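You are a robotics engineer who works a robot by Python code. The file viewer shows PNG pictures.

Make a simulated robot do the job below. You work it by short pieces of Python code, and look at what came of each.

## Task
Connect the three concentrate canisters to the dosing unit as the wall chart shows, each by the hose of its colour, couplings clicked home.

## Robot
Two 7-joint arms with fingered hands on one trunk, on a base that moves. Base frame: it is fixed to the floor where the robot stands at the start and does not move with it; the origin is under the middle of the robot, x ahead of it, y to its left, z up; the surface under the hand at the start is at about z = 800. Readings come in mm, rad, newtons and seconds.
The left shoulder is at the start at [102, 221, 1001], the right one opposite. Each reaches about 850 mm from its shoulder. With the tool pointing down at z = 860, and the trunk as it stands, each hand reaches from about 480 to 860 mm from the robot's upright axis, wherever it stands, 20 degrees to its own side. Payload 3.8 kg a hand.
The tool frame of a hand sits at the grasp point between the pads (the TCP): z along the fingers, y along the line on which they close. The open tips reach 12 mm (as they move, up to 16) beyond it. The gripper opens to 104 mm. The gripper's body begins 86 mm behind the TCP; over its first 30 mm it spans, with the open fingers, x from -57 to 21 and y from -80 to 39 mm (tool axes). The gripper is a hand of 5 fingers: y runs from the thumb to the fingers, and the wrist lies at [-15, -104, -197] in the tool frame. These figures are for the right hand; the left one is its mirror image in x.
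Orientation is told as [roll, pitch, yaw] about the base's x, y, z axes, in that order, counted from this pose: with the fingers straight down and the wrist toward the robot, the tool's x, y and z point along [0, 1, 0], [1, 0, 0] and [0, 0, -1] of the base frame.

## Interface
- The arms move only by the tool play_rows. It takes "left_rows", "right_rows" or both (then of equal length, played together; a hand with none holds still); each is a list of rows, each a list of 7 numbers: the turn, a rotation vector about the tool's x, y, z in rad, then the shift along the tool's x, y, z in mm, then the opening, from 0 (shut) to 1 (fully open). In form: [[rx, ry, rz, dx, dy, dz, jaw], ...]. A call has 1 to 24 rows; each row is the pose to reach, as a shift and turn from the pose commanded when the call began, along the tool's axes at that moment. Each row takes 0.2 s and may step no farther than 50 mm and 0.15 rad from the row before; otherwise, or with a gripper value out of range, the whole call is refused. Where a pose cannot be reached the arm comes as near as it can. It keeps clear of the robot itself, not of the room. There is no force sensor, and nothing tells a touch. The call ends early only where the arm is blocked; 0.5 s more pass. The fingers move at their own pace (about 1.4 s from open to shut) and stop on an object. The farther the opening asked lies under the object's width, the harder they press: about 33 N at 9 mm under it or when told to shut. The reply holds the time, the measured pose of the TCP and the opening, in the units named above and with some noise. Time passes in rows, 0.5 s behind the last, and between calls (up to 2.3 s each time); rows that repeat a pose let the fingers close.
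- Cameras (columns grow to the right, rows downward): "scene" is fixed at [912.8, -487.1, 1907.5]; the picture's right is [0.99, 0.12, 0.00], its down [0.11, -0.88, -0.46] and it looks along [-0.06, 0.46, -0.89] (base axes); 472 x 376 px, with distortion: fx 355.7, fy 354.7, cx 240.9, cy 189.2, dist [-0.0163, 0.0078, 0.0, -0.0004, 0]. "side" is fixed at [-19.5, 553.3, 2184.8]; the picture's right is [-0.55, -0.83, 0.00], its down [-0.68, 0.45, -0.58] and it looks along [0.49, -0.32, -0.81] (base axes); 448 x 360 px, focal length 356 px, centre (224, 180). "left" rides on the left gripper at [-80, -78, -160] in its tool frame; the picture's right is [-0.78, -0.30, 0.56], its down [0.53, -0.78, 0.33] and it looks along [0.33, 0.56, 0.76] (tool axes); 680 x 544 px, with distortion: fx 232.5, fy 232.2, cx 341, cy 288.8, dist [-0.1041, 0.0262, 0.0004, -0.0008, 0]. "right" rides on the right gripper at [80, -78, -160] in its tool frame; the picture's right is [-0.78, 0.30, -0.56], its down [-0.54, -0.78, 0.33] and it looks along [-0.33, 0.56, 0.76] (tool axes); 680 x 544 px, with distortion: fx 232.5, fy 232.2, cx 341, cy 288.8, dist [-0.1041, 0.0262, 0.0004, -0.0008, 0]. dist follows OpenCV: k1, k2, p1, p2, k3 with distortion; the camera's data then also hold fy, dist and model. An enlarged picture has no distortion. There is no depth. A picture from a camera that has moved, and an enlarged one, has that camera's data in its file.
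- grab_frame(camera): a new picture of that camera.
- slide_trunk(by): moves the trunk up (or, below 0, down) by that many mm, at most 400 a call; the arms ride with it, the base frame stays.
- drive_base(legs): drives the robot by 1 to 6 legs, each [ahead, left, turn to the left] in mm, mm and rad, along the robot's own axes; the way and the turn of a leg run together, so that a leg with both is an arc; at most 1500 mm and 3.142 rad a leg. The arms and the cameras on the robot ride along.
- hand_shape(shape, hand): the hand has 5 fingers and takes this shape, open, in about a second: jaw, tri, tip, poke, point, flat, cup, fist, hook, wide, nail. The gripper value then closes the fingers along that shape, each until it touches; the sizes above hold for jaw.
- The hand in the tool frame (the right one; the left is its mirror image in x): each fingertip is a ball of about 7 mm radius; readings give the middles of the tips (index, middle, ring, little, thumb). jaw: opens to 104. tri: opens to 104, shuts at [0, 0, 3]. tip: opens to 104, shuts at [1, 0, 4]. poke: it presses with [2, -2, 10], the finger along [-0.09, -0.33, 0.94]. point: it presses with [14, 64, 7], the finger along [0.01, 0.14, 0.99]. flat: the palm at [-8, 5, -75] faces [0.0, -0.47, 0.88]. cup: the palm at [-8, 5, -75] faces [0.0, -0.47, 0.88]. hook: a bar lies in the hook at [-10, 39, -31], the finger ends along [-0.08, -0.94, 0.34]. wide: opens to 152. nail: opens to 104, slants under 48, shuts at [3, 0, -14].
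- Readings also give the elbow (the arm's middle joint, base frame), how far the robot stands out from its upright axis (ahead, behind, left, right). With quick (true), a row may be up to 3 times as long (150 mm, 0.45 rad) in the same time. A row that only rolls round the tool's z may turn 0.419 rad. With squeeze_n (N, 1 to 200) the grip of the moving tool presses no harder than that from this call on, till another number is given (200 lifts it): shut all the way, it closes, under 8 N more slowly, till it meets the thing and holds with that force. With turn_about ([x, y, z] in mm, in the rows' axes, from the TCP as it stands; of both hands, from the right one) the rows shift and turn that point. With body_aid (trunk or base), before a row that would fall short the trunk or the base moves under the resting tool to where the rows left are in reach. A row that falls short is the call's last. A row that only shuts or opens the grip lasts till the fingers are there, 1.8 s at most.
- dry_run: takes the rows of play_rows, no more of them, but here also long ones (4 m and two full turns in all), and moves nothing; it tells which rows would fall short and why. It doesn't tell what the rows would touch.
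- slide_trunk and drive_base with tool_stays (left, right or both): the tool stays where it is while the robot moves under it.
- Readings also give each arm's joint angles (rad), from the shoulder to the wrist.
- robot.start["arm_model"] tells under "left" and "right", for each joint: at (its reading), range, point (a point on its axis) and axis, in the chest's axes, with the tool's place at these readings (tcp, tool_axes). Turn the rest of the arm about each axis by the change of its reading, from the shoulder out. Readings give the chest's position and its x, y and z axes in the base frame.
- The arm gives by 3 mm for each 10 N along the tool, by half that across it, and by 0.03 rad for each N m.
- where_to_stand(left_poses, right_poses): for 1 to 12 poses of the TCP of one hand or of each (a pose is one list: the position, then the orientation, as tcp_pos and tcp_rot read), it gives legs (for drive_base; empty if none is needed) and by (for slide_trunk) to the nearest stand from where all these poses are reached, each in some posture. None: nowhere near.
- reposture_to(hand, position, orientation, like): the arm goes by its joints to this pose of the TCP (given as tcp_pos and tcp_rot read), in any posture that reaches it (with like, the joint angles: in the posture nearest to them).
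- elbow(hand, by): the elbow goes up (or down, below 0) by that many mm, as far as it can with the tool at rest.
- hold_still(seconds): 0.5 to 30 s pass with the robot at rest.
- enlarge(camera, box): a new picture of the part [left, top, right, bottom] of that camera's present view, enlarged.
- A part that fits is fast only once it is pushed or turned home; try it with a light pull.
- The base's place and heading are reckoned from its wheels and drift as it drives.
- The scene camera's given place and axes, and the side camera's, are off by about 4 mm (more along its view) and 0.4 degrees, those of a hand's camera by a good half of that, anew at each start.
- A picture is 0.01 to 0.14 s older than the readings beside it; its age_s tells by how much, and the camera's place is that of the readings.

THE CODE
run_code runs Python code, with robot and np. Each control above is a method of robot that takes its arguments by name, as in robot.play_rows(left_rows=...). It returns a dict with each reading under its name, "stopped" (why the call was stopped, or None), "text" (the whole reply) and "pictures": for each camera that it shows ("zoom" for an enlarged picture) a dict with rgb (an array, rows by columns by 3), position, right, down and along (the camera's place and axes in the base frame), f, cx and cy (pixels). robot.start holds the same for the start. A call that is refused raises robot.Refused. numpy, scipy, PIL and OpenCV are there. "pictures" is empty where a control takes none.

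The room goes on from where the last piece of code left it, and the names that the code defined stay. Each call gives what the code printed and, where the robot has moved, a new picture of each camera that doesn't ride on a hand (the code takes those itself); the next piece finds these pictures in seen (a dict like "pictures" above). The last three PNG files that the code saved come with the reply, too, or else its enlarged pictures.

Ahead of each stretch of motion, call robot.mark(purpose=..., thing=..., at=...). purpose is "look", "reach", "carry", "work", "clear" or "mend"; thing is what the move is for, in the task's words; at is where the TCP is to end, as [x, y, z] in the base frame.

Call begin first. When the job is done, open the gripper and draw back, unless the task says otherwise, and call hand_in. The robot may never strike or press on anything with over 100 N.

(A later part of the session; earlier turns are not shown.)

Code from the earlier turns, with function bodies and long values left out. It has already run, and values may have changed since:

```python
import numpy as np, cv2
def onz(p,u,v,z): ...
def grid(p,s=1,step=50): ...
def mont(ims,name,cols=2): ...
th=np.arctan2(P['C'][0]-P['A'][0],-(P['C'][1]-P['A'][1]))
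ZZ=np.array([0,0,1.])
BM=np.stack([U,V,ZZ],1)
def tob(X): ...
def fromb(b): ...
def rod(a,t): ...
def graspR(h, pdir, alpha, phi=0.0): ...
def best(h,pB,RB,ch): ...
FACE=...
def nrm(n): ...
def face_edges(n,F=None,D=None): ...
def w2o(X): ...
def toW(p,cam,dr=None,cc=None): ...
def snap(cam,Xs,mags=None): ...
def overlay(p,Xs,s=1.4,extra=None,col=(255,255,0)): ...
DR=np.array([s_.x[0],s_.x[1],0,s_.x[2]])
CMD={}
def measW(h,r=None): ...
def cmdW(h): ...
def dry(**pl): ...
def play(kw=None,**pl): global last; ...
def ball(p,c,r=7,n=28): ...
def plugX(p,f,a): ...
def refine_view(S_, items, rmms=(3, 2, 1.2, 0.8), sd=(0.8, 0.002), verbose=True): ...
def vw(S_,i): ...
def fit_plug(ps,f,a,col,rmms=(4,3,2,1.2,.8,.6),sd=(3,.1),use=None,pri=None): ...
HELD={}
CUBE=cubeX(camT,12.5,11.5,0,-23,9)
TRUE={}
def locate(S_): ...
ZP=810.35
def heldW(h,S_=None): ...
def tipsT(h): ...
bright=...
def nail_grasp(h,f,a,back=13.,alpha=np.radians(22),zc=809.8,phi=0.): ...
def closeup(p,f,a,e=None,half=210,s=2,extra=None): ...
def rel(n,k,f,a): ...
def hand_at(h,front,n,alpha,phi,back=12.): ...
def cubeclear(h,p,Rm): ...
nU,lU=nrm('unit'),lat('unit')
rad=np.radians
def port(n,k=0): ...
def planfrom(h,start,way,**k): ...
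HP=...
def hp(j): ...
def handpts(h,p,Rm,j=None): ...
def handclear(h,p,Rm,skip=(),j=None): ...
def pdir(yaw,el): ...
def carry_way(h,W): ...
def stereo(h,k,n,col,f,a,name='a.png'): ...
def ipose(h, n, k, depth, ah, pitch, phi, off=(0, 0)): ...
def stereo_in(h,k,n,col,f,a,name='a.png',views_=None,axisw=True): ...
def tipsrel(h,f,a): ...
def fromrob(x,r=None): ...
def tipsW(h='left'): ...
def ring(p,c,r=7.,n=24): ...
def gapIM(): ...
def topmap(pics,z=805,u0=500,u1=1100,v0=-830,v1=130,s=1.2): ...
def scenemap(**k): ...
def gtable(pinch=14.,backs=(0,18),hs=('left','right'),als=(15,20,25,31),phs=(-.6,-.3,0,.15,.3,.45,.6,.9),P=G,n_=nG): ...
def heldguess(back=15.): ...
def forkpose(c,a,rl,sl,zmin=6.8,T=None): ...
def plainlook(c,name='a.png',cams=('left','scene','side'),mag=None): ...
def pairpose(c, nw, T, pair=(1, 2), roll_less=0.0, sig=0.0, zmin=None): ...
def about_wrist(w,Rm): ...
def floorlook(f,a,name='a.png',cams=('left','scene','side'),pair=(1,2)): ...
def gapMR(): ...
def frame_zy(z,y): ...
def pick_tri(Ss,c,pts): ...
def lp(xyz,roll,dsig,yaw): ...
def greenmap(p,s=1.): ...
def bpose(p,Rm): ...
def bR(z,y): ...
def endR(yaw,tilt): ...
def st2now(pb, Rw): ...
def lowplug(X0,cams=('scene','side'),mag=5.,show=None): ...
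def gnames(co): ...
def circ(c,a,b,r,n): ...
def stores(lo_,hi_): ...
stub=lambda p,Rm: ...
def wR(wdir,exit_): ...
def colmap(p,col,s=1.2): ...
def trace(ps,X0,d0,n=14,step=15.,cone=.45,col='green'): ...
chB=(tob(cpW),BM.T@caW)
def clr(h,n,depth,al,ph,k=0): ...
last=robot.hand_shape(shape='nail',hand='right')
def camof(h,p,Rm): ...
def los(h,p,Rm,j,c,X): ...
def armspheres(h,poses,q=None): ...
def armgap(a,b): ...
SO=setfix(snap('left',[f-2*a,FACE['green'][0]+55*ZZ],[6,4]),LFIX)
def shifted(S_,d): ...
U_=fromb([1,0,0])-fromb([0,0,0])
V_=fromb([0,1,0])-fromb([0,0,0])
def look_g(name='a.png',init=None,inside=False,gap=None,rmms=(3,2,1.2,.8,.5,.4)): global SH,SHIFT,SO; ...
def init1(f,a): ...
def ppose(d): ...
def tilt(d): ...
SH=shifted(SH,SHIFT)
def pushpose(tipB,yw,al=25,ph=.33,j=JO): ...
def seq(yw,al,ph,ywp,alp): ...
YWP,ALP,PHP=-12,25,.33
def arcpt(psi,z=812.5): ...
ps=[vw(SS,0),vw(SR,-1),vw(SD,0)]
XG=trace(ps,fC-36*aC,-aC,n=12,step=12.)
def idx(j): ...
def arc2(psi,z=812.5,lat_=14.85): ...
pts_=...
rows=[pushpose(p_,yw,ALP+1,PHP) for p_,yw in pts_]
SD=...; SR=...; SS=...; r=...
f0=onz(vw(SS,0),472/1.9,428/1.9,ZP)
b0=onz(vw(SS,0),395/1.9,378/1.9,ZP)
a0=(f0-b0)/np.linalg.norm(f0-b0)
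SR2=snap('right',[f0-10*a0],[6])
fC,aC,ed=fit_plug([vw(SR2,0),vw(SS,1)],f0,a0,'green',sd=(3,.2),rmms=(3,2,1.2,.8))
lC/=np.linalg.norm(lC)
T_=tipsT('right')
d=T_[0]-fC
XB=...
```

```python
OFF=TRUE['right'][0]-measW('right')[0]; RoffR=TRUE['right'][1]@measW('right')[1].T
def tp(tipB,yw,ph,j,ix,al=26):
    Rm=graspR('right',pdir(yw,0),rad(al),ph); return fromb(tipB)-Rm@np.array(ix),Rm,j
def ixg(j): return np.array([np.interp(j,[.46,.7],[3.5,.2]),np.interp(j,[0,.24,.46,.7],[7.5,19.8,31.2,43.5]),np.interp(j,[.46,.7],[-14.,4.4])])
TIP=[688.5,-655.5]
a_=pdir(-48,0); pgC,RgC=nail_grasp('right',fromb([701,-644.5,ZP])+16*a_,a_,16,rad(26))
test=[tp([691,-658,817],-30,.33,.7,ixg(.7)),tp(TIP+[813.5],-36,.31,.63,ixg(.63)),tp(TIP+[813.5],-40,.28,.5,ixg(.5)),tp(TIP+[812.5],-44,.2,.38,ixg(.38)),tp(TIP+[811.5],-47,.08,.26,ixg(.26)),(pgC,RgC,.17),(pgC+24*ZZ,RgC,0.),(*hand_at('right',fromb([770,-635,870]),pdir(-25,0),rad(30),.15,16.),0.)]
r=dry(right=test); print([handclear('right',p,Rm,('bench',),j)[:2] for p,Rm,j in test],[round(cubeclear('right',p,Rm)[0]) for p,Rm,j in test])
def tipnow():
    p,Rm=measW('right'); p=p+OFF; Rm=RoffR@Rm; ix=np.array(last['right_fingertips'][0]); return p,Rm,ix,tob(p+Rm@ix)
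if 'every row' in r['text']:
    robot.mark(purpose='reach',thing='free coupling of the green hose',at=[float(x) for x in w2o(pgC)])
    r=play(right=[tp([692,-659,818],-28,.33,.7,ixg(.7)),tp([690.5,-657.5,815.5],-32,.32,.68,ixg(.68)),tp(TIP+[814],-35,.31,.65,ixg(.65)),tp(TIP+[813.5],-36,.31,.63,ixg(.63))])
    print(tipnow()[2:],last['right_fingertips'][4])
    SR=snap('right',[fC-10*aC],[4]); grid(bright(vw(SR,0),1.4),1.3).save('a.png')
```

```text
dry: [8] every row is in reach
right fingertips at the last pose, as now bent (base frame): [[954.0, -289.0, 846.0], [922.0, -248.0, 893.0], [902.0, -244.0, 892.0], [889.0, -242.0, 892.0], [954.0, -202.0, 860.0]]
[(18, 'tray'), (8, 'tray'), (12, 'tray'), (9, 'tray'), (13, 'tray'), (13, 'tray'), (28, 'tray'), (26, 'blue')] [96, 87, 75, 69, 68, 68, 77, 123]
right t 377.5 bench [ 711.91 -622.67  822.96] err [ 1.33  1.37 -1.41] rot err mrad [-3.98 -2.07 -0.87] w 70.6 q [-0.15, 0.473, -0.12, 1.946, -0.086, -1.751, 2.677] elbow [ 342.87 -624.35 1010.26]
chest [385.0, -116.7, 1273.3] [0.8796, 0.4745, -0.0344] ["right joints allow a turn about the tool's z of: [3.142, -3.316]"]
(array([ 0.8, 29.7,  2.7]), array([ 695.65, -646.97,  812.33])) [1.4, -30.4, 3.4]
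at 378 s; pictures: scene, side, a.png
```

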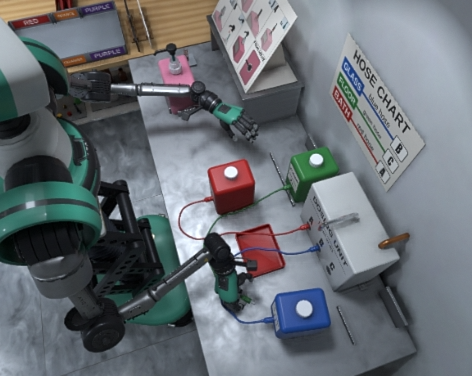

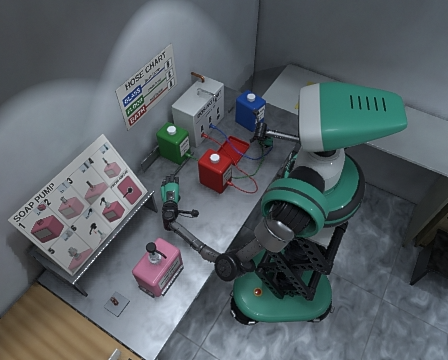

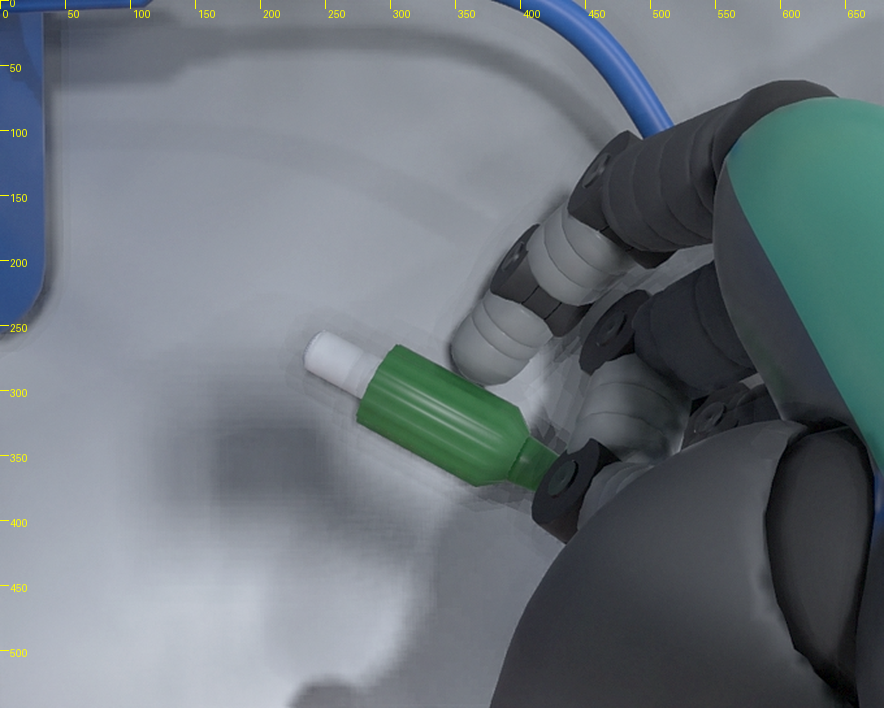

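```python
rd=robot.grab_frame(camera='right'); print({k:rd[k] for k in rd if k in('right_fingertips','right_gripper_width','time_s')})
if 'right_fingertips' in rd and 'right_tcp_pos' in rd: last={**last,**{k:rd[k] for k in rd if k.startswith('right')}}
def resync():
    p,Rm,ix,t=tipnow(); CMD['right']=(w2o(p),rod(ZZ,-DR[3])@Rm); return ix,t
ix,t=resync(); print(ix,t)
if ix[2]>-1:
    ixp=np.array([1.5,29,ix[2]-5.5])
    r=play(right=[tp([692.5,-650.5,814.5],-37.5,.30,.57,(ix+ixp)/2),tp([690.5,-653,813.5],-39,.29,.57,ixp),tp([690.5,-653,813.5],-39,.29,.57,ixp)])
    print(tipnow()[2:],last['right_fingertips'][4])
    SR=snap('right',[fC-10*aC],[4]); grid(bright(vw(SR,0),1.4),1.3).save('a.png')
    rd=robot.grab_frame(camera='right'); print({k:rd[k] for k in rd if k in('right_fingertips','right_gripper_width','time_s')})
```

```text
{}
[ 0.8 29.7  2.7] [ 695.65 -646.97  812.33]
right t 380.4 bench [ 709.96 -630.57  818.76] err [1.49 0.05 0.01] rot err mrad [ 3.93 -4.68  0.42] w 59.8 q [-0.14, 0.408, -0.077, 1.916, -0.143, -1.765, 2.648] elbow [ 345.3  -609.63  999.56]
chest [385.1, -116.6, 1272.5] [0.8796, 0.4745, -0.0348] ["right joints allow a turn about the tool's z of: [3.142, -3.316]"]
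(array([-0.1, 34.2, -6. ]), array([ 684.73, -656.26,  814.24])) [0.1, -35.9, -5.8]
{}
at 381 s; pictures: scene, side, a.png
```

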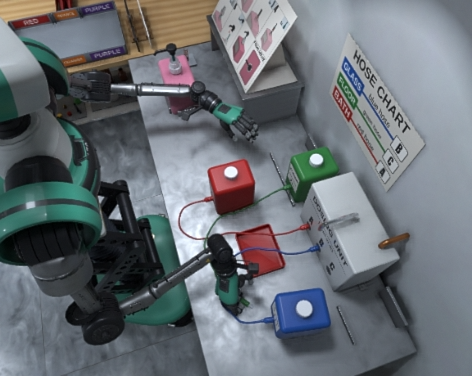

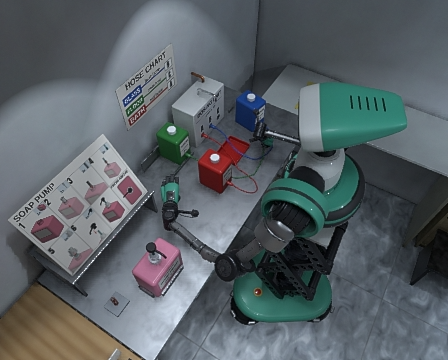

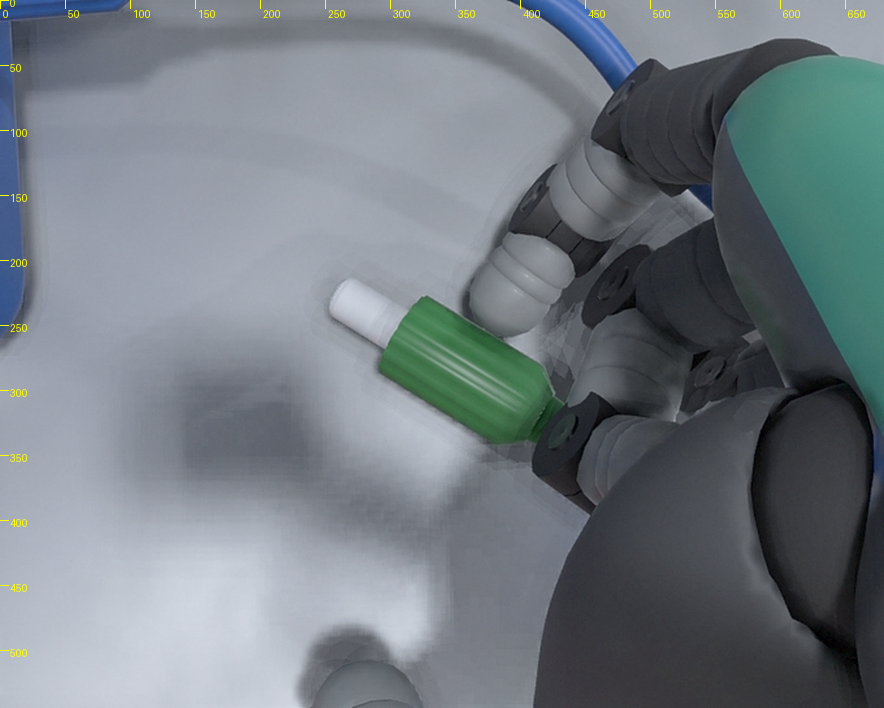

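```python
ix,t=resync(); TIP=[688,-653.5]
r=play(right=[tp([686,-655,814.5],-40,.27,.47,ix+[.5,-.5,-1.5]),tp([687,-654,814],-41,.26,.47,[2,32.5,-11]),tp(TIP+[813],-42,.25,.47,[3,31.7,-13.5]),tp(TIP+[812.5],-42,.25,.47,[3,31.7,-13.5])])
ix,t=resync(); print(ix,t,last['right_fingertips'][4])
if abs(ix[2]+13.5)<3.5 and abs(ix[1]-31.7)<4 and 809<t[2]<817:
    def ixh(j): return np.array([3.5,np.interp(j,[0,.24,.47],[7.5,19.8,ix[1]]),np.interp(j,[.24,.47],[-14.5,ix[2]])])
    rows=[tp(TIP+[z],yw,ph,j,ixh(jl)) for z,yw,ph,j,jl in((812.8,-43,.22,.38,.43),(813,-44.5,.17,.29,.35),(813,-46,.11,.2,.27),(813,-47,.05,.2,.21),(813,-48,.01,.2,.2),(812.8,-48,0,.2,.2))]
    print([handclear('right',p,Rm,('bench',),j)[:2] for p,Rm,j in rows]); r=play(right=rows); print(tipnow()[2:],last['right_fingertips'][4])
SR=snap('right',[fC-10*aC,FACE['blue'][0]+45*ZZ],[6,2]); SS=snap('scene',[fC-10*aC],[6]); SD=snap('side',[fC-10*aC],[6])
mont([grid(bright(vw(SS,0),1.2),1.9),grid(bright(vw(SD,0),1.4),2),grid(bright(vw(SR,0),1.3),1.35),overlay(bright(vw(SR,1),1.3),face_edges('blue')[0],1.35)],'a.png')
```

```text
right t 381.8 bench [ 715.67 -628.89  807.46] err [2.5  1.47 0.15] rot err mrad [3.66 5.55 0.81] w 49.0 q [-0.082, 0.272, -0.042, 1.822, -0.295, -1.777, 2.583] elbow [ 353.75 -566.01  990.86]
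chest [384.9, -116.5, 1273.3] [0.8796, 0.4745, -0.0344] ["right joints allow a turn about the tool's z of: [3.142, -3.142]"]
[  1.6  32.  -13.3] [ 688.04 -652.09  812.2 ] [1.0, -31.8, -13.6]
[(7, 'tray'), (8, 'tray'), (11, 'tray'), (14, 'tray'), (14, 'tray'), (13, 'tray')]
right t 383.6 bench [ 705.39 -645.42  796.46] err [ 2.05 -1.41 -1.78] rot err mrad [-3.73 -0.68  5.86] w 18.1 q [0.04, 0.216, -0.096, 1.616, -0.506, -1.916, 2.585] elbow [ 391.04 -547.62  984.06]
chest [385.0, -116.6, 1273.2] [0.8796, 0.4745, -0.0344] ["right joints allow a turn about the tool's z of: [1.222, -3.142]"]
(array([  2.6,  12.5, -15. ]), array([ 691.75, -651.41,  811.43])) [3.0, -14.6, -15.4]
at 384 s; pictures: scene, side, a.png
```

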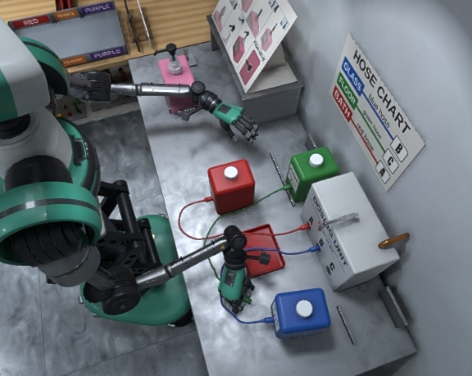

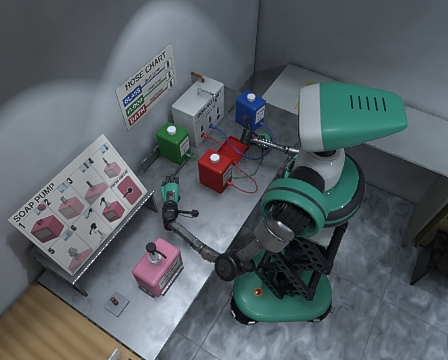

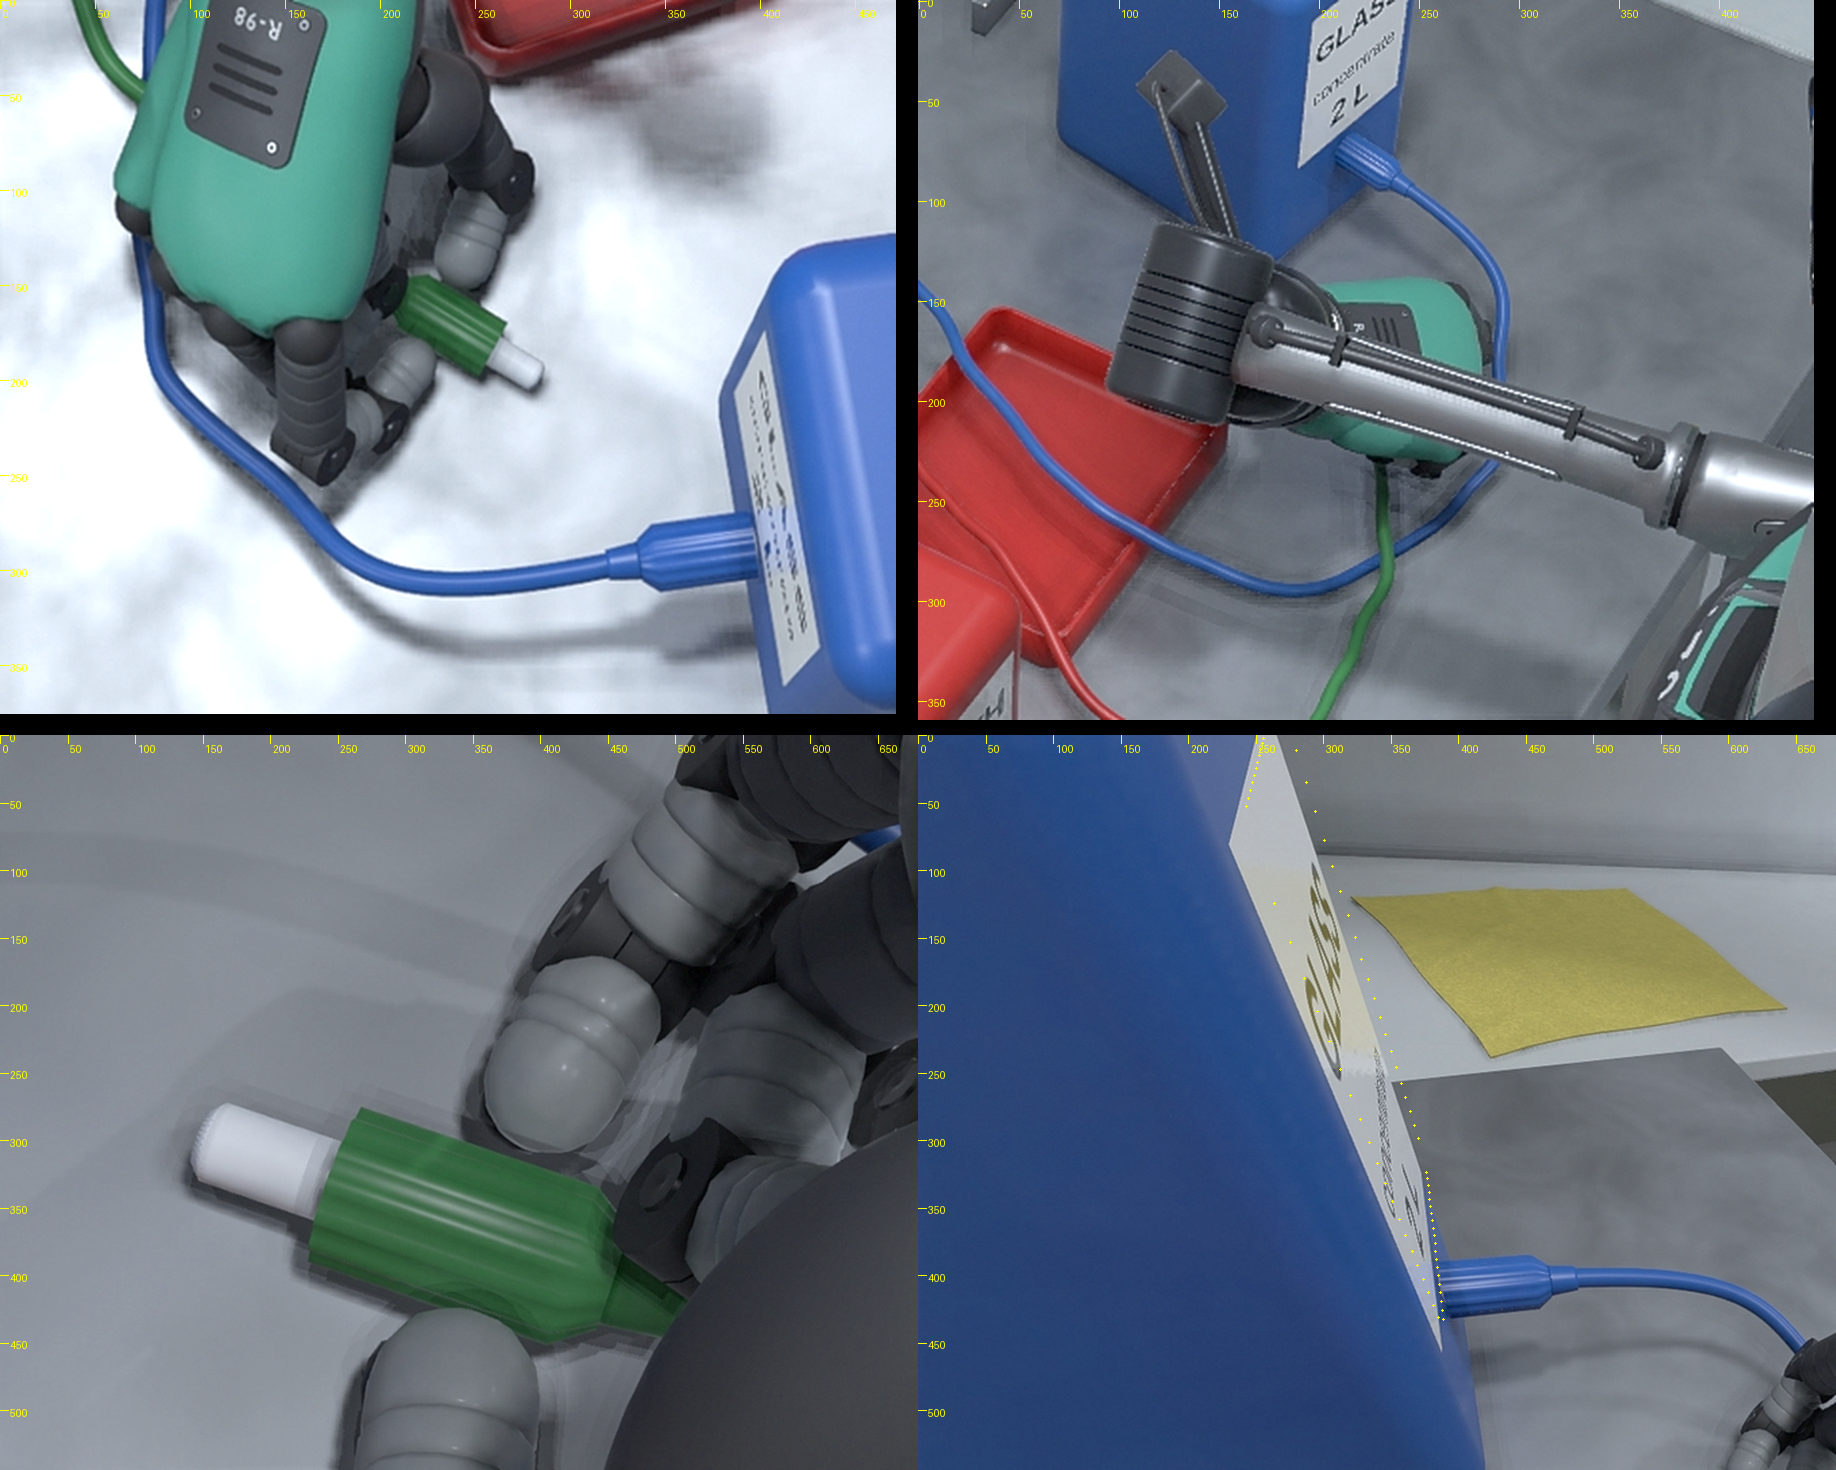

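```python
T=shifted(SR,-3.5*U_-1.5*V_); refine_view(T,[(1,'blue')],rmms=(4,3,2,1.2,.8),sd=(3,.003)); SR=T; locate(SR)
f0=onz(vw(SS,0),495/1.9,348/1.9,ZP+.5); b0=onz(vw(SS,0),405/1.9,295/1.9,ZP+2); a0=(f0-b0)/np.linalg.norm(f0-b0)
fC,aC,ed=fit_plug([vw(SR,0),vw(SS,0)],f0,a0,'green',sd=(3,.2),rmms=(3,2,1.2,.8)); print(tob(fC),np.degrees(np.arctan2(aC[1],aC[0])-th),np.degrees(np.arcsin(aC[2]))); tipsrel('right',fC,aC); print(tob(tipsT('right'))[[0,4]])
mont([closeup(vw(SR,0),fC,aC,ed[0],240,2),closeup(vw(SS,0),fC,aC,ed[1],120,4)],'a.png')
PC=port('unit',-1)
for tl in(28,31):
    print(tl,[(ph,[(handclear('right',*hand_at('right',PC+(d-14)*nU,nU,rad(tl),ph,16.),('bench','unit'),0.)[:2],round(cubeclear('right',*hand_at('right',PC+(d-14)*nU,nU,rad(tl),ph,16.))[0])) for d in(-20,0,14)]) for ph in(0.,.1,.2,.3,.4)])
```

```text
right view shift [ 1.7  -1.56  0.95] mrad [-0.36  1.28  4.46] n 73 med px 0.10
right located [ 702.25 -645.28  798.34] vs cmd [-1.09 -1.27  0.1 ] mrad [-2.47 -0.73  3.69] vs reading [-3.14  0.14  1.88]
plug fit n [66, 64] med 0.59 sd [0.07 0.09 0.21 0.3  0.65]
[ 710.41 -654.16  810.86] -48.32068498502785 -3.494579169044135
tips s,y,up [[-16.32  12.56   1.09]
 [-16.42 -14.54   1.64]] camera (np.float64(72.60053503988411), 'blue')
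[[ 690.14 -650.5   812.96]
 [ 710.33 -632.43  813.47]]
28 [(0.0, [((-10, 'spout'), -1), ((-14, 'spout'), -4), ((-14, 'spout'), -7)]), (0.1, [((-11, 'spout'), -5), ((-19, 'spout'), -7), ((-19, 'spout'), -7)]), (0.2, [((1, 'blue'), 0), ((0, 'spout'), 0), ((0, 'spout'), 0)]), (0.3, [((-2, 'blue'), 20), ((2, 'blue'), 14), ((6, 'blue'), 3)]), (0.4, [((-6, 'blue'), 34), ((-1, 'blue'), 15), ((3, 'blue'), 4)])]
31 [(0.0, [((-2, 'spout'), 1), ((-14, 'spout'), -1), ((-14, 'spout'), -7)]), (0.1, [((-2, 'spout'), 3), ((-19, 'spout'), -7), ((-19, 'spout'), -7)]), (0.2, [((1, 'blue'), 9), ((0, 'spout'), 0), ((0, 'spout'), 0)]), (0.3, [((-2, 'blue'), 22), ((2, 'blue'), 20), ((6, 'blue'), 10)]), (0.4, [((-6, 'blue'), 41), ((-1, 'blue'), 23), ((4, 'blue'), 10)])]
at 384 s; pictures: a.png
```

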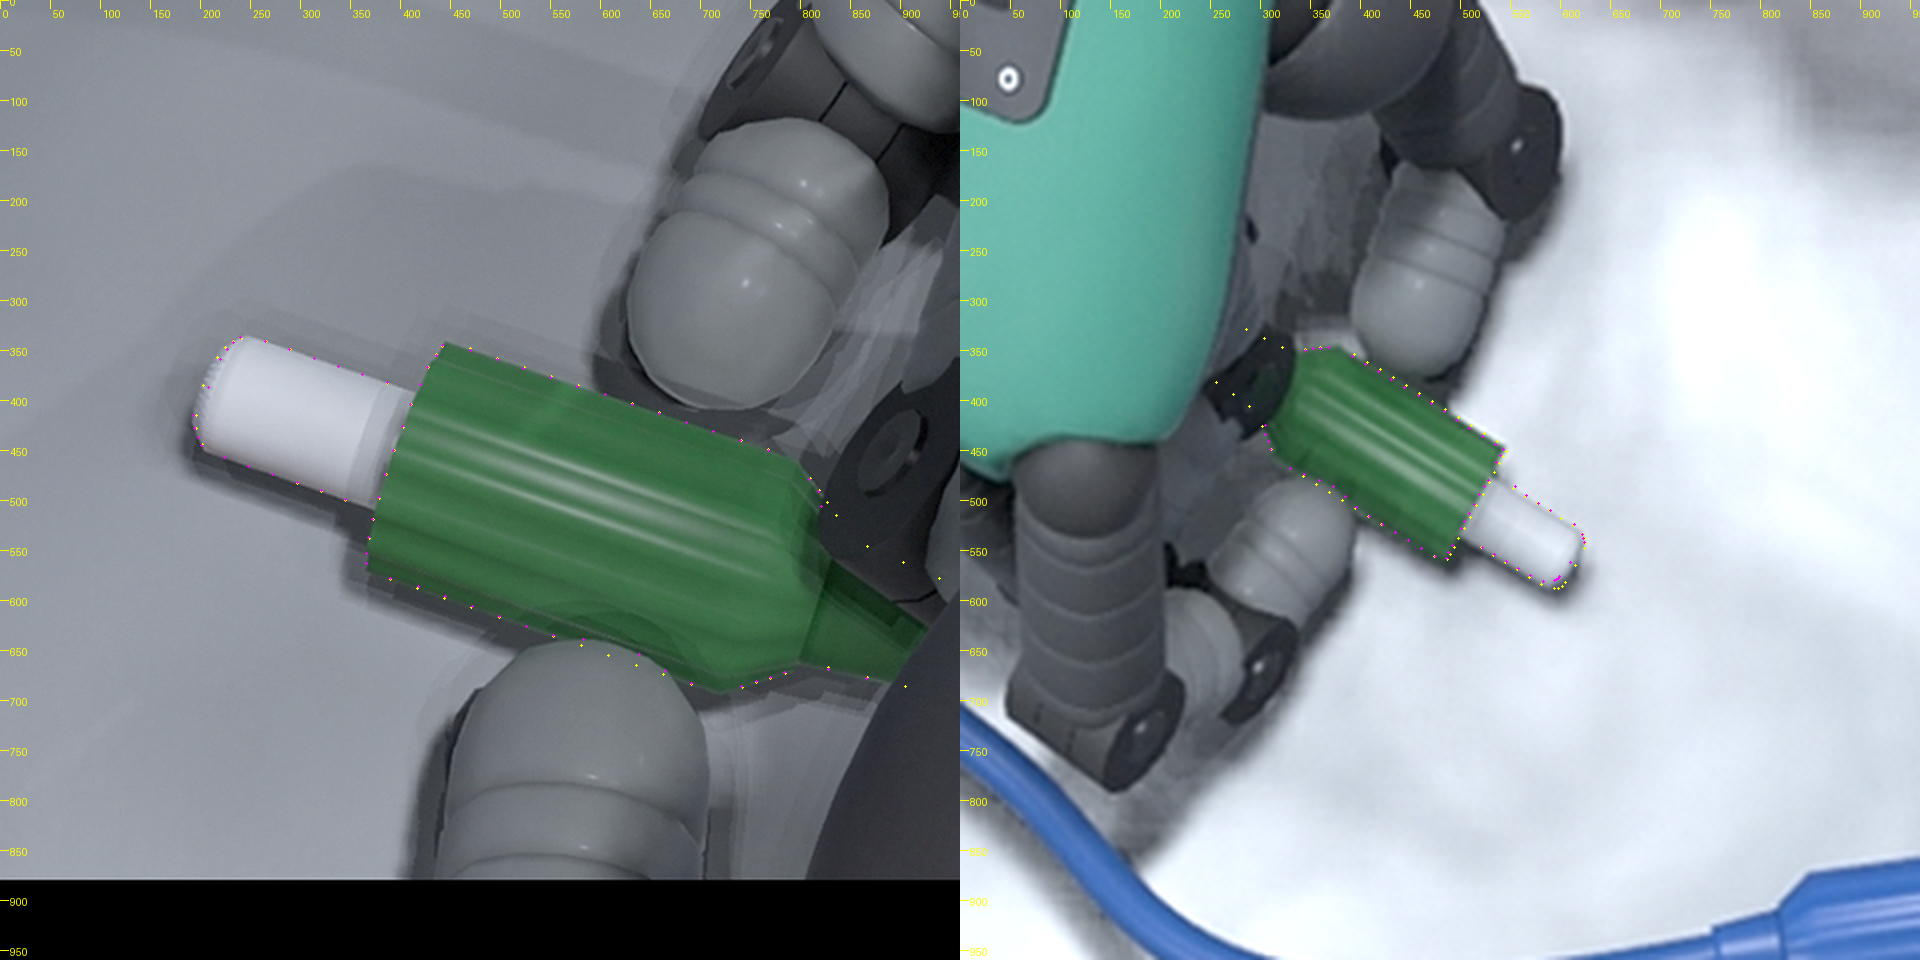

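```python
SB=snap('scene',[fromb([850,-540,840])],[4]); SB2=snap('side',[fromb([850,-540,840])],[5])
PB_=port('unit',0); XBu=trace([vw(SB,0),vw(SB2,0)],PB_-37*nU,-nU,n=16,step=12.,col='blue'); print(tob(XBu).round().tolist())
OBS=np.vstack([[PB_-d*nU for d in(4,12,20,28)],XBu]); ROBS=np.r_[[8,8,8,6],np.full(len(XBu),3.)]
def hoseclear(p,Rm,j):
    A_,ra=handpts('right',p,Rm,j); return round((np.linalg.norm(A_[:,None]-OBS[None],axis=2)-ra[:,None]-ROBS[None]).min())
for tl in(28,32,35):
  for ph in(-.15,-.25,-.35,-.45):
    out=[]
    for d in(-20,0,14):
        p,Rm=hand_at('right',PC+(d-14)*nU,nU,rad(tl),ph,16.); out.append((handclear('right',p,Rm,('bench',),0.)[:2],round(cubeclear('right',p,Rm)[0]),cubeclear('right',p,Rm)[1],hoseclear(p,Rm,0.)))
    b=best('right',tob(p),BM.T@Rm,chB); print(tl,ph,out,'open',hoseclear(p,Rm,.24),None if b is None else (round(b[0],2),round(b[2][0]),b[2][1],b[1].round(2)))
print(CUBE)
mont([overlay(bright(vw(SB,0),1.2),XBu,1.9),overlay(bright(vw(SB2,0),1.3),XBu,2)],'a.png')
```

```text
[[920.0, -570.0, 852.0], [908.0, -570.0, 849.0], [897.0, -568.0, 847.0], [885.0, -566.0, 845.0], [873.0, -562.0, 844.0], [862.0, -558.0, 844.0], [851.0, -552.0, 843.0], [843.0, -544.0, 844.0], [833.0, -537.0, 844.0], [823.0, -531.0, 843.0], [812.0, -526.0, 842.0], [801.0, -522.0, 841.0], [790.0, -516.0, 840.0], [780.0, -511.0, 839.0], [768.0, -507.0, 838.0], [757.0, -504.0, 836.0], [745.0, -503.0, 834.0]]
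28 -0.15 [((13, 'blue'), 23, 'spout', 27), ((11, 'unit'), 14, 'unit', 23), ((-3, 'unit'), 0, 'unit', 18)] open 15 (np.float64(1.92), 50, 'spout', array([ 0.8 ,  0.62, -1.04,  1.07,  0.06, -1.35,  2.4 ]))
28 -0.25 [((15, 'blue'), 34, 'unit', 22), ((11, 'unit'), 14, 'unit', 18), ((-3, 'unit'), 0, 'unit', 13)] open 13 (np.float64(1.75), 56, 'unit', array([ 0.82,  0.58, -1.09,  1.03, -0.02, -1.39,  2.42]))
28 -0.35 [((17, 'blue'), 34, 'unit', 17), ((11, 'unit'), 14, 'unit', 13), ((-3, 'unit'), 0, 'unit', 9)] open 9 (np.float64(1.55), 56, 'unit', array([ 0.83,  0.54, -1.15,  0.97, -0.09, -1.42,  2.43]))
28 -0.45 [((19, 'blue'), 34, 'unit', 13), ((11, 'unit'), 14, 'unit', 8), ((-3, 'unit'), 0, 'unit', 5)] open 5 (np.float64(1.3), 56, 'unit', array([ 0.85,  0.49, -1.2 ,  0.89, -0.15, -1.45,  2.45]))
32 -0.15 [((12, 'blue'), 26, 'spout', 27), ((15, 'spout'), 20, 'spout', 22), ((7, 'unit'), 12, 'unit', 18)] open 15 (np.float64(2.04), 60, 'spout', array([ 0.68,  0.59, -0.85,  1.11, -0.12, -1.31,  2.39]))
32 -0.25 [((14, 'blue'), 43, 'spout', 22), ((20, 'blue'), 26, 'unit', 17), ((7, 'unit'), 12, 'unit', 13)] open 13 (np.float64(1.89), 64, 'unit', array([ 0.7 ,  0.55, -0.9 ,  1.07, -0.2 , -1.35,  2.41]))
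32 -0.35 [((16, 'blue'), 46, 'unit', 17), ((21, 'blue'), 26, 'unit', 12), ((7, 'unit'), 12, 'unit', 9)] open 9 (np.float64(1.69), 64, 'unit', array([ 0.79,  0.56, -1.13,  1.01, -0.15, -1.39,  2.49]))
32 -0.45 [((18, 'blue'), 46, 'unit', 13), ((21, 'unit'), 26, 'unit', 8), ((7, 'unit'), 12, 'unit', 5)] open 5 (np.float64(1.44), 58, 'tray', array([ 0.81,  0.51, -1.17,  0.93, -0.22, -1.42,  2.51]))
35 -0.15 [((11, 'blue'), 29, 'spout', 27), ((16, 'spout'), 24, 'spout', 22), ((7, 'unit'), 20, 'spout', 18)] open 15 (np.float64(2.12), 68, 'spout', array([ 0.57,  0.53, -0.67,  1.14, -0.27, -1.27,  2.35]))
35 -0.25 [((13, 'blue'), 46, 'spout', 22), ((19, 'blue'), 35, 'unit', 17), ((7, 'unit'), 21, 'unit', 13)] open 13 (np.float64(1.96), 70, 'unit', array([ 0.59,  0.5 , -0.72,  1.09, -0.36, -1.3 ,  2.38]))
35 -0.35 [((16, 'blue'), 55, 'unit', 17), ((20, 'blue'), 35, 'unit', 12), ((7, 'unit'), 21, 'unit', 9)] open 9 (np.float64(1.77), 64, 'tray', array([ 0.69,  0.53, -0.94,  1.03, -0.32, -1.35,  2.47]))
35 -0.45 [((17, 'blue'), 55, 'unit', 13), ((21, 'unit'), 35, 'unit', 8), ((7, 'unit'), 21, 'unit', 6)] open 6 (np.float64(1.53), 53, 'tray', array([ 0.74,  0.51, -1.07,  0.96, -0.33, -1.4 ,  2.52]))
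[[  95.96  -72.78 -156.79]
 [ 103.55  -85.66 -174.28]
 [ 103.55  -85.66 -174.28]
 [  96.91  -74.39 -158.98]
 [ 101.11  -84.72 -176.03]
 [ 102.    -87.9  -173.33]
 [  97.86  -76.   -161.16]
 [  98.67  -83.78 -177.78]
 [ 100.44  -90.14 -172.38]
 [  98.81  -77.61 -163.35]
 [  96.24  -82.85 -179.53]
 [  98.89  -92.39 -171.43]
 [  99.75  -79.22 -165.53]
 [  93.8   -81.91 -181.28]
 [  97.34  -94.63 -170.48]
 [ 100.7   -80.83 -167.72]
 [  91.36  -80.97 -183.03]
 [  95.79  -96.87 -169.53]
 [ 101.65  -82.44 -169.91]
 [  88.92  -80.03 -184.78]
 [  94.23  -99.12 -168.58]
 [ 102.6   -84.05 -172.09]
 [  86.49  -79.1  -186.53]
 [  92.68 -101.36 -167.63]
 [ 103.55  -85.66 -174.28]
 [  84.05  -78.16 -188.28]
 [  91.13 -103.6  -166.69]
 [  83.54  -90.72 -149.2 ]
 [  91.13 -103.6  -166.69]
 [  84.05  -78.16 -188.28]
 [  84.49  -92.33 -151.39]
 [  88.69 -102.66 -168.44]
 [  82.5   -80.4  -187.33]
 [  85.44  -93.94 -153.57]
 [  86.25 -101.72 -170.19]
 [  80.95  -82.64 -186.38]
 [  86.39  -95.55 -155.76]
 [  83.82 -100.79 -171.94]
 [  79.39  -84.89 -185.43]
 [  87.33  -97.16 -157.94]
 [  81.38  -99.85 -173.69]
 [  77.84  -87.13 -184.48]
 [  88.28  -98.77 -160.13]
 [  78.94  -98.91 -175.44]
 [  76.29  -89.37 -183.53]
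 [  89.23 -100.38 -162.31]
 [  76.5   -97.97 -177.19]
 [  74.73  -91.62 -182.58]
 [  90.18 -101.99 -164.5 ]
 [  74.07  -97.04 -178.94]
 [  73.18  -93.86 -181.63]
 [  91.13 -103.6  -166.69]
 [  71.63  -96.1  -180.69]
 [  71.63  -96.1  -180.69]
 [  76.46  -65.28 -170.8 ]
 [  95.96  -72.78 -156.79]
 [  95.96  -72.78 -156.79]
 [  77.41  -66.89 -172.98]
 [  93.52  -71.84 -158.54]
 [  94.41  -75.02 -155.85]
 [  78.36  -68.5  -175.16]
 [  91.09  -70.91 -160.29]
 [  92.86  -77.27 -154.9 ]
 [  79.31  -70.11 -177.35]
 [  88.65  -69.97 -162.04]
 [  91.3   -79.51 -153.95]
 [  80.25  -71.72 -179.53]
 [  86.21  -69.03 -163.79]
 [  89.75  -81.75 -153.  ]
 [  81.2   -73.33 -181.72]
 [  83.77  -68.09 -165.54]
 [  88.2   -83.99 -152.05]
 [  82.15  -74.94 -183.91]
 [  81.33  -67.16 -167.29]
 [  86.64  -86.23 -151.1 ]
 [  83.1   -76.55 -186.09]
 [  78.9   -66.22 -169.05]
 [  85.09  -88.48 -150.15]
 [  84.05  -78.16 -188.28]
 [  76.46  -65.28 -170.8 ]
 [  83.54  -90.72 -149.2 ]
 [  64.04  -83.22 -163.21]
 [  83.54  -90.72 -149.2 ]
 [  76.46  -65.28 -170.8 ]
 [  64.99  -84.83 -165.39]
 [  81.1   -89.78 -150.95]
 [  74.91  -67.52 -169.85]
 [  65.94  -86.44 -167.57]
 [  78.67  -88.84 -152.71]
 [  73.36  -69.77 -168.9 ]
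 [  66.89  -88.05 -169.76]
 [  76.23  -87.91 -154.46]
 [  71.8   -72.01 -167.95]
 [  67.83  -89.66 -171.94]
 [  73.79  -86.97 -156.21]
 [  70.25  -74.25 -167.  ]
 [  68.78  -91.27 -174.13]
 [  71.35  -86.03 -157.96]
 [  68.7   -76.49 -166.05]
 [  69.73  -92.88 -176.31]
 [  68.91  -85.09 -159.71]
 [  67.14  -78.73 -165.1 ]
 [  70.68  -94.49 -178.5 ]
 [  66.48  -84.16 -161.46]
 [  65.59  -80.98 -164.15]
 [  71.63  -96.1  -180.69]
 [  64.04  -83.22 -163.21]
 [  64.04  -83.22 -163.21]]
at 384 s; pictures: a.png
```

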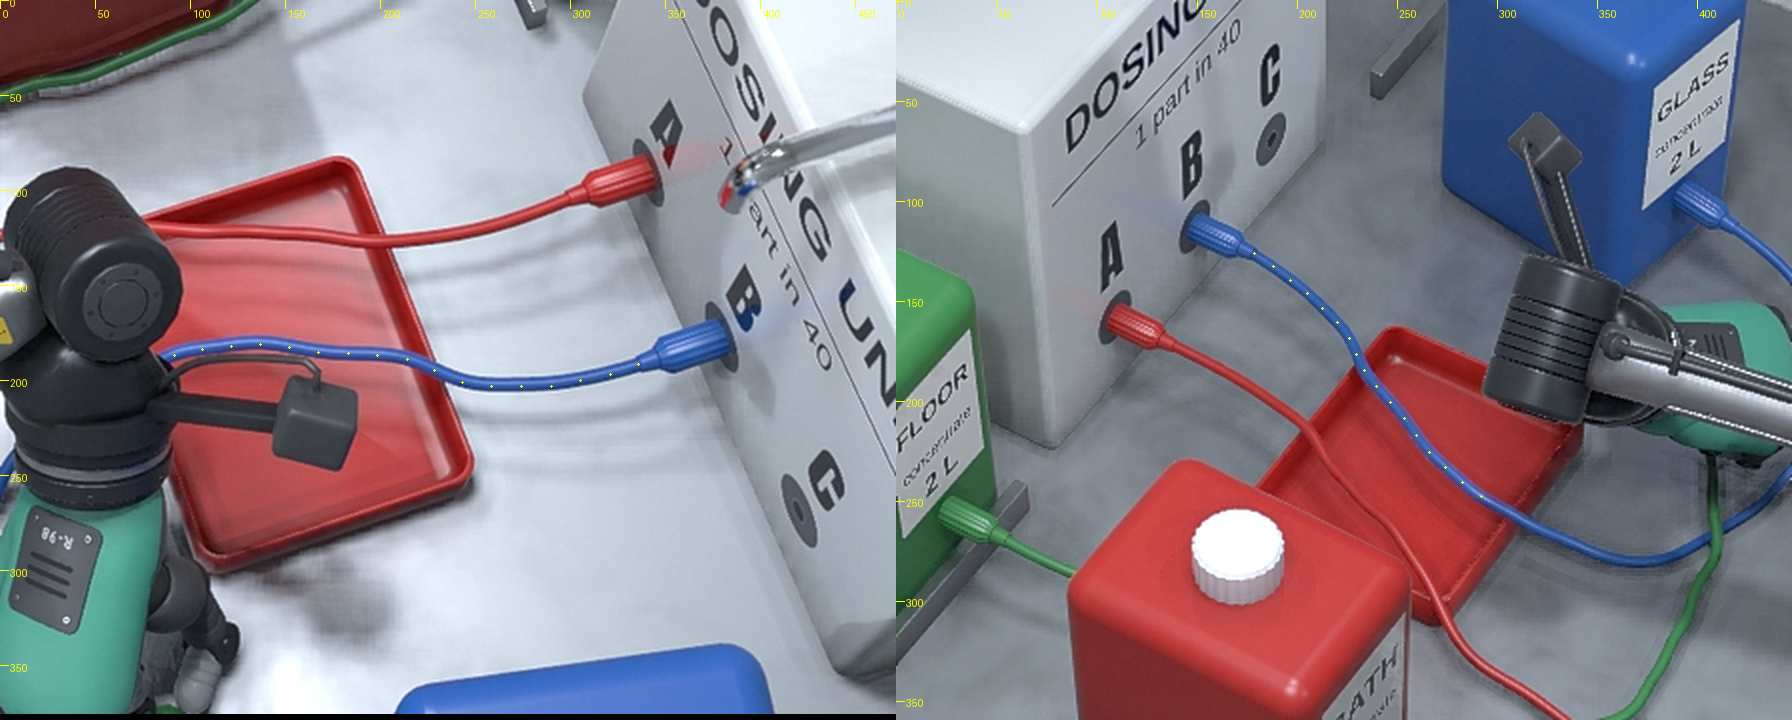

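```python
PHC=-.25
p0,Rc=cmdW('right'); dz=809.3-tob(tipsT('right'))[[0,4],2].mean(); pg=p0+dz*ZZ; print(dz)
pk=[(p0+dz*.6*ZZ,Rc,.2),(pg,Rc,.2),(pg,Rc,.2),(pg,Rc,0.)]+[(pg+8*k*ZZ,Rc,0.) for k in(1,2,3)]
at=np.array([np.cos(rad(26)),0,np.sin(rad(26))]); HELD['right']=(np.array([2.9,-1.2,-14.])+16.3*at,at)
WC=[([738,-640,858],-38,3,-.02),([800,-614,880],-20,4,-.12),([875,-630,873],-7,4,-.21)]
tg=ipose('right','unit',-1,-18,30,4,PHC); wayC=carry_way('right',WC)+[tg]
pl=planfrom('right',pk[-1],wayC,vmax=24,wmax=.1,ease=2.5); print(len(pl))
print([(handclear('right',p,Rm,('bench',),0.)[:2],round(cubeclear('right',p,Rm)[0]),hoseclear(p,Rm,0.)) for p,Rm,j in pl])
r=dry(right=pk[1:2]+pk[-1:]+pl+[ipose('right','unit',-1,24,33,0,PHC)])
ok='every row' in r['text'] and min(handclear('right',p,Rm,('bench',),0.)[0] for p,Rm,j in pl)>7 and min(cubeclear('right',p,Rm)[0] for p,Rm,j in pl)>10 and min(hoseclear(p,Rm,0.) for p,Rm,j in pl)>6
print(ok)
```

```text
-3.9147649116773664
13
[((24, 'tray'), 85, 82), ((27, 'tray'), 98, 82), ((33, 'tray'), 119, 79), ((40, 'tray'), 115, 73), ((38, 'blue'), 108, 62), ((28, 'blue'), 99, 53), ((23, 'blue'), 85, 45), ((21, 'blue'), 70, 37), ((18, 'blue'), 56, 32), ((15, 'blue'), 46, 28), ((12, 'blue'), 41, 26), ((13, 'blue'), 41, 23), ((14, 'blue'), 39, 21)]
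dry: [16] every row is in reach
right fingertips at the last pose, as now bent (base frame): [[1139.0, -197.0, 855.0], [1102.0, -185.0, 871.0], [1085.0, -190.0, 868.0], [1073.0, -195.0, 868.0], [1124.0, -166.0, 848.0]]
True
at 384 s; pictures: scene, side
```

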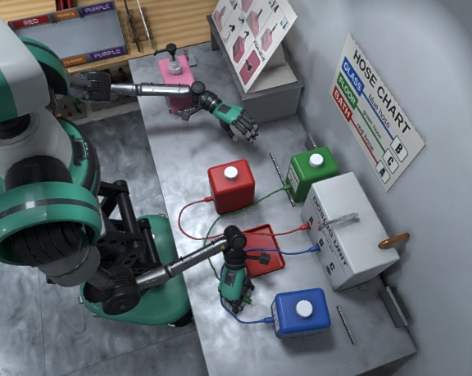

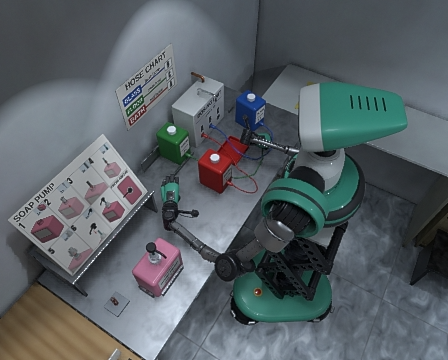

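```python
SHIFT=-3.*U_+0*V_+1.*ZZ
def look_C(name='a.png',init=None,inside=False,gap=None):
    global SH,SO,SHIFT
    f,a=heldW('right'); S0=snap('right',[f-2*a,port('unit',-1),port('unit',0),port('unit',1)],[6,4,4,4]); SO=snap('scene',[f,port('unit',0)],[6,6]); base=toW(dict(S0['rep']),'right')['position']
    SH=shifted(S0,SHIFT); refine_view(SH,[(1,'unit'),(2,'unit'),(3,'unit')],rmms=(4,3,2,1.2,.8),sd=(2,.002)); SHIFT=SH['pose']['position']-base; print('shift',tob(SHIFT))
    refine_view(SO,[(1,'unit')],rmms=(2,1.2,.8),sd=(.8,.0005))
    locate(SH); f,a=heldW('right',SH); print('if not slipped:',end=''); rel('unit',-1,f,a)
    if init is not None: f,a=init(f,a)
    if inside:
        g=(f-PC)@nU; f,a=stereo_in('right',-1,'unit','green',PC+(min(g-1,0) if gap is None else -gap)*nU,nU.copy(),name)
    else: f,a=stereo('right',-1,'unit','green',f,a,name)
    tipsrel('right',f,a); return f,a
robot.mark(purpose='reach',thing='free coupling of the green hose',at=[float(a_) for a_ in w2o(pg)])
r=play(dict(squeeze_n=5),right=pk); print(r['right_fingertips'],r['right_gripper_width'])
if 6<r['right_gripper_width']<14:
    robot.mark(purpose='carry',thing='green hose coupling to port C',at=[float(a_) for a_ in w2o(tg[0])])
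    r=play(right=pl); print(r['right_fingertips'],r['right_gripper_width'])
    f,a=look_C()
    mont([overlay(bright(vw(SH,-1),1.3),face_edges('unit')[0],1.4),overlay(bright(vw(SH,1),1.3),face_edges('unit')[0],1.4)],'b.png')
```

```text
right t 386.0 bench [ 704.31 -642.72  816.56] err [ 2.06  2.55 -1.86] rot err mrad [-1.25  0.05  4.17] w 11.2 q [0.037, 0.222, -0.089, 1.679, -0.513, -1.965, 2.548] elbow [ 389.64 -547.31  988.96]
chest [385.0, -116.6, 1273.2] [0.8796, 0.4745, -0.0345] ["right joints allow a turn about the tool's z of: [1.222, -3.142]"]
[[3.3, 12.9, -12.5], [-8.6, -4.2, -53.9], [-24.3, -5.6, -60.8], [-35.6, -7.1, -67.6], [1.5, -13.7, -15.5]] 11.2
right t 389.1 bench [ 916.22 -648.22  836.36] err [ 3.23  1.78 -1.19] rot err mrad [-1.01  3.48  2.45] w 10.4 q [0.401, 0.333, -0.321, 1.213, -0.607, -1.312, 2.105] elbow [ 486.82 -571.61 1025.16]
chest [385.1, -116.6, 1273.3] [0.8796, 0.4745, -0.0345] ["right joints allow a turn about the tool's z of: [1.745, -6.283]"]
[[2.3, 11.6, -12.7], [-8.2, -2.8, -55.7], [-24.9, -5.4, -64.1], [-36.8, -6.4, -69.3], [3.9, -14.3, -15.7]] 10.4
right view shift [ 1.51 -2.71  0.25] mrad [0.78 0.68 1.13] n 68 med px 0.12
shift [-1.49 -2.73  1.25]
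scene view shift [ 0.04 -0.03  0.04] mrad [0.01 0.04 0.04] n 81 med px 0.10
right located [ 913.94 -649.35  837.  ] vs cmd [ 0.95  0.64 -0.55] mrad [-0.74  4.33  0.86] vs reading [-2.28 -1.14  0.64]
if not slipped:   front vs port (in,left,up) [-30.96   0.42  -1.55] tip [-16.99   0.68  -0.66] yaw 1.0 elev 3.6
plug fit n [54, 42] med 0.27 sd [0.1  0.1  0.15 0.55 0.61]
held: front [17.51 -0.74 -6.88] axis [0.88 0.03 0.47] alpha 28.0 axis at x=0 [ -1.33 -16.19]
   front vs port (in,left,up) [-31.01  -0.02  -1.43] tip [-17.03  -0.3   -0.91] yaw -1.1 elev 2.1
tips s,y,up [[-15.78  12.34  -2.  ]
 [-16.55 -13.56   1.4 ]] camera (np.float64(37.551722442345635), 'unit')
at 389 s; pictures: scene, side, a.png, b.png
```

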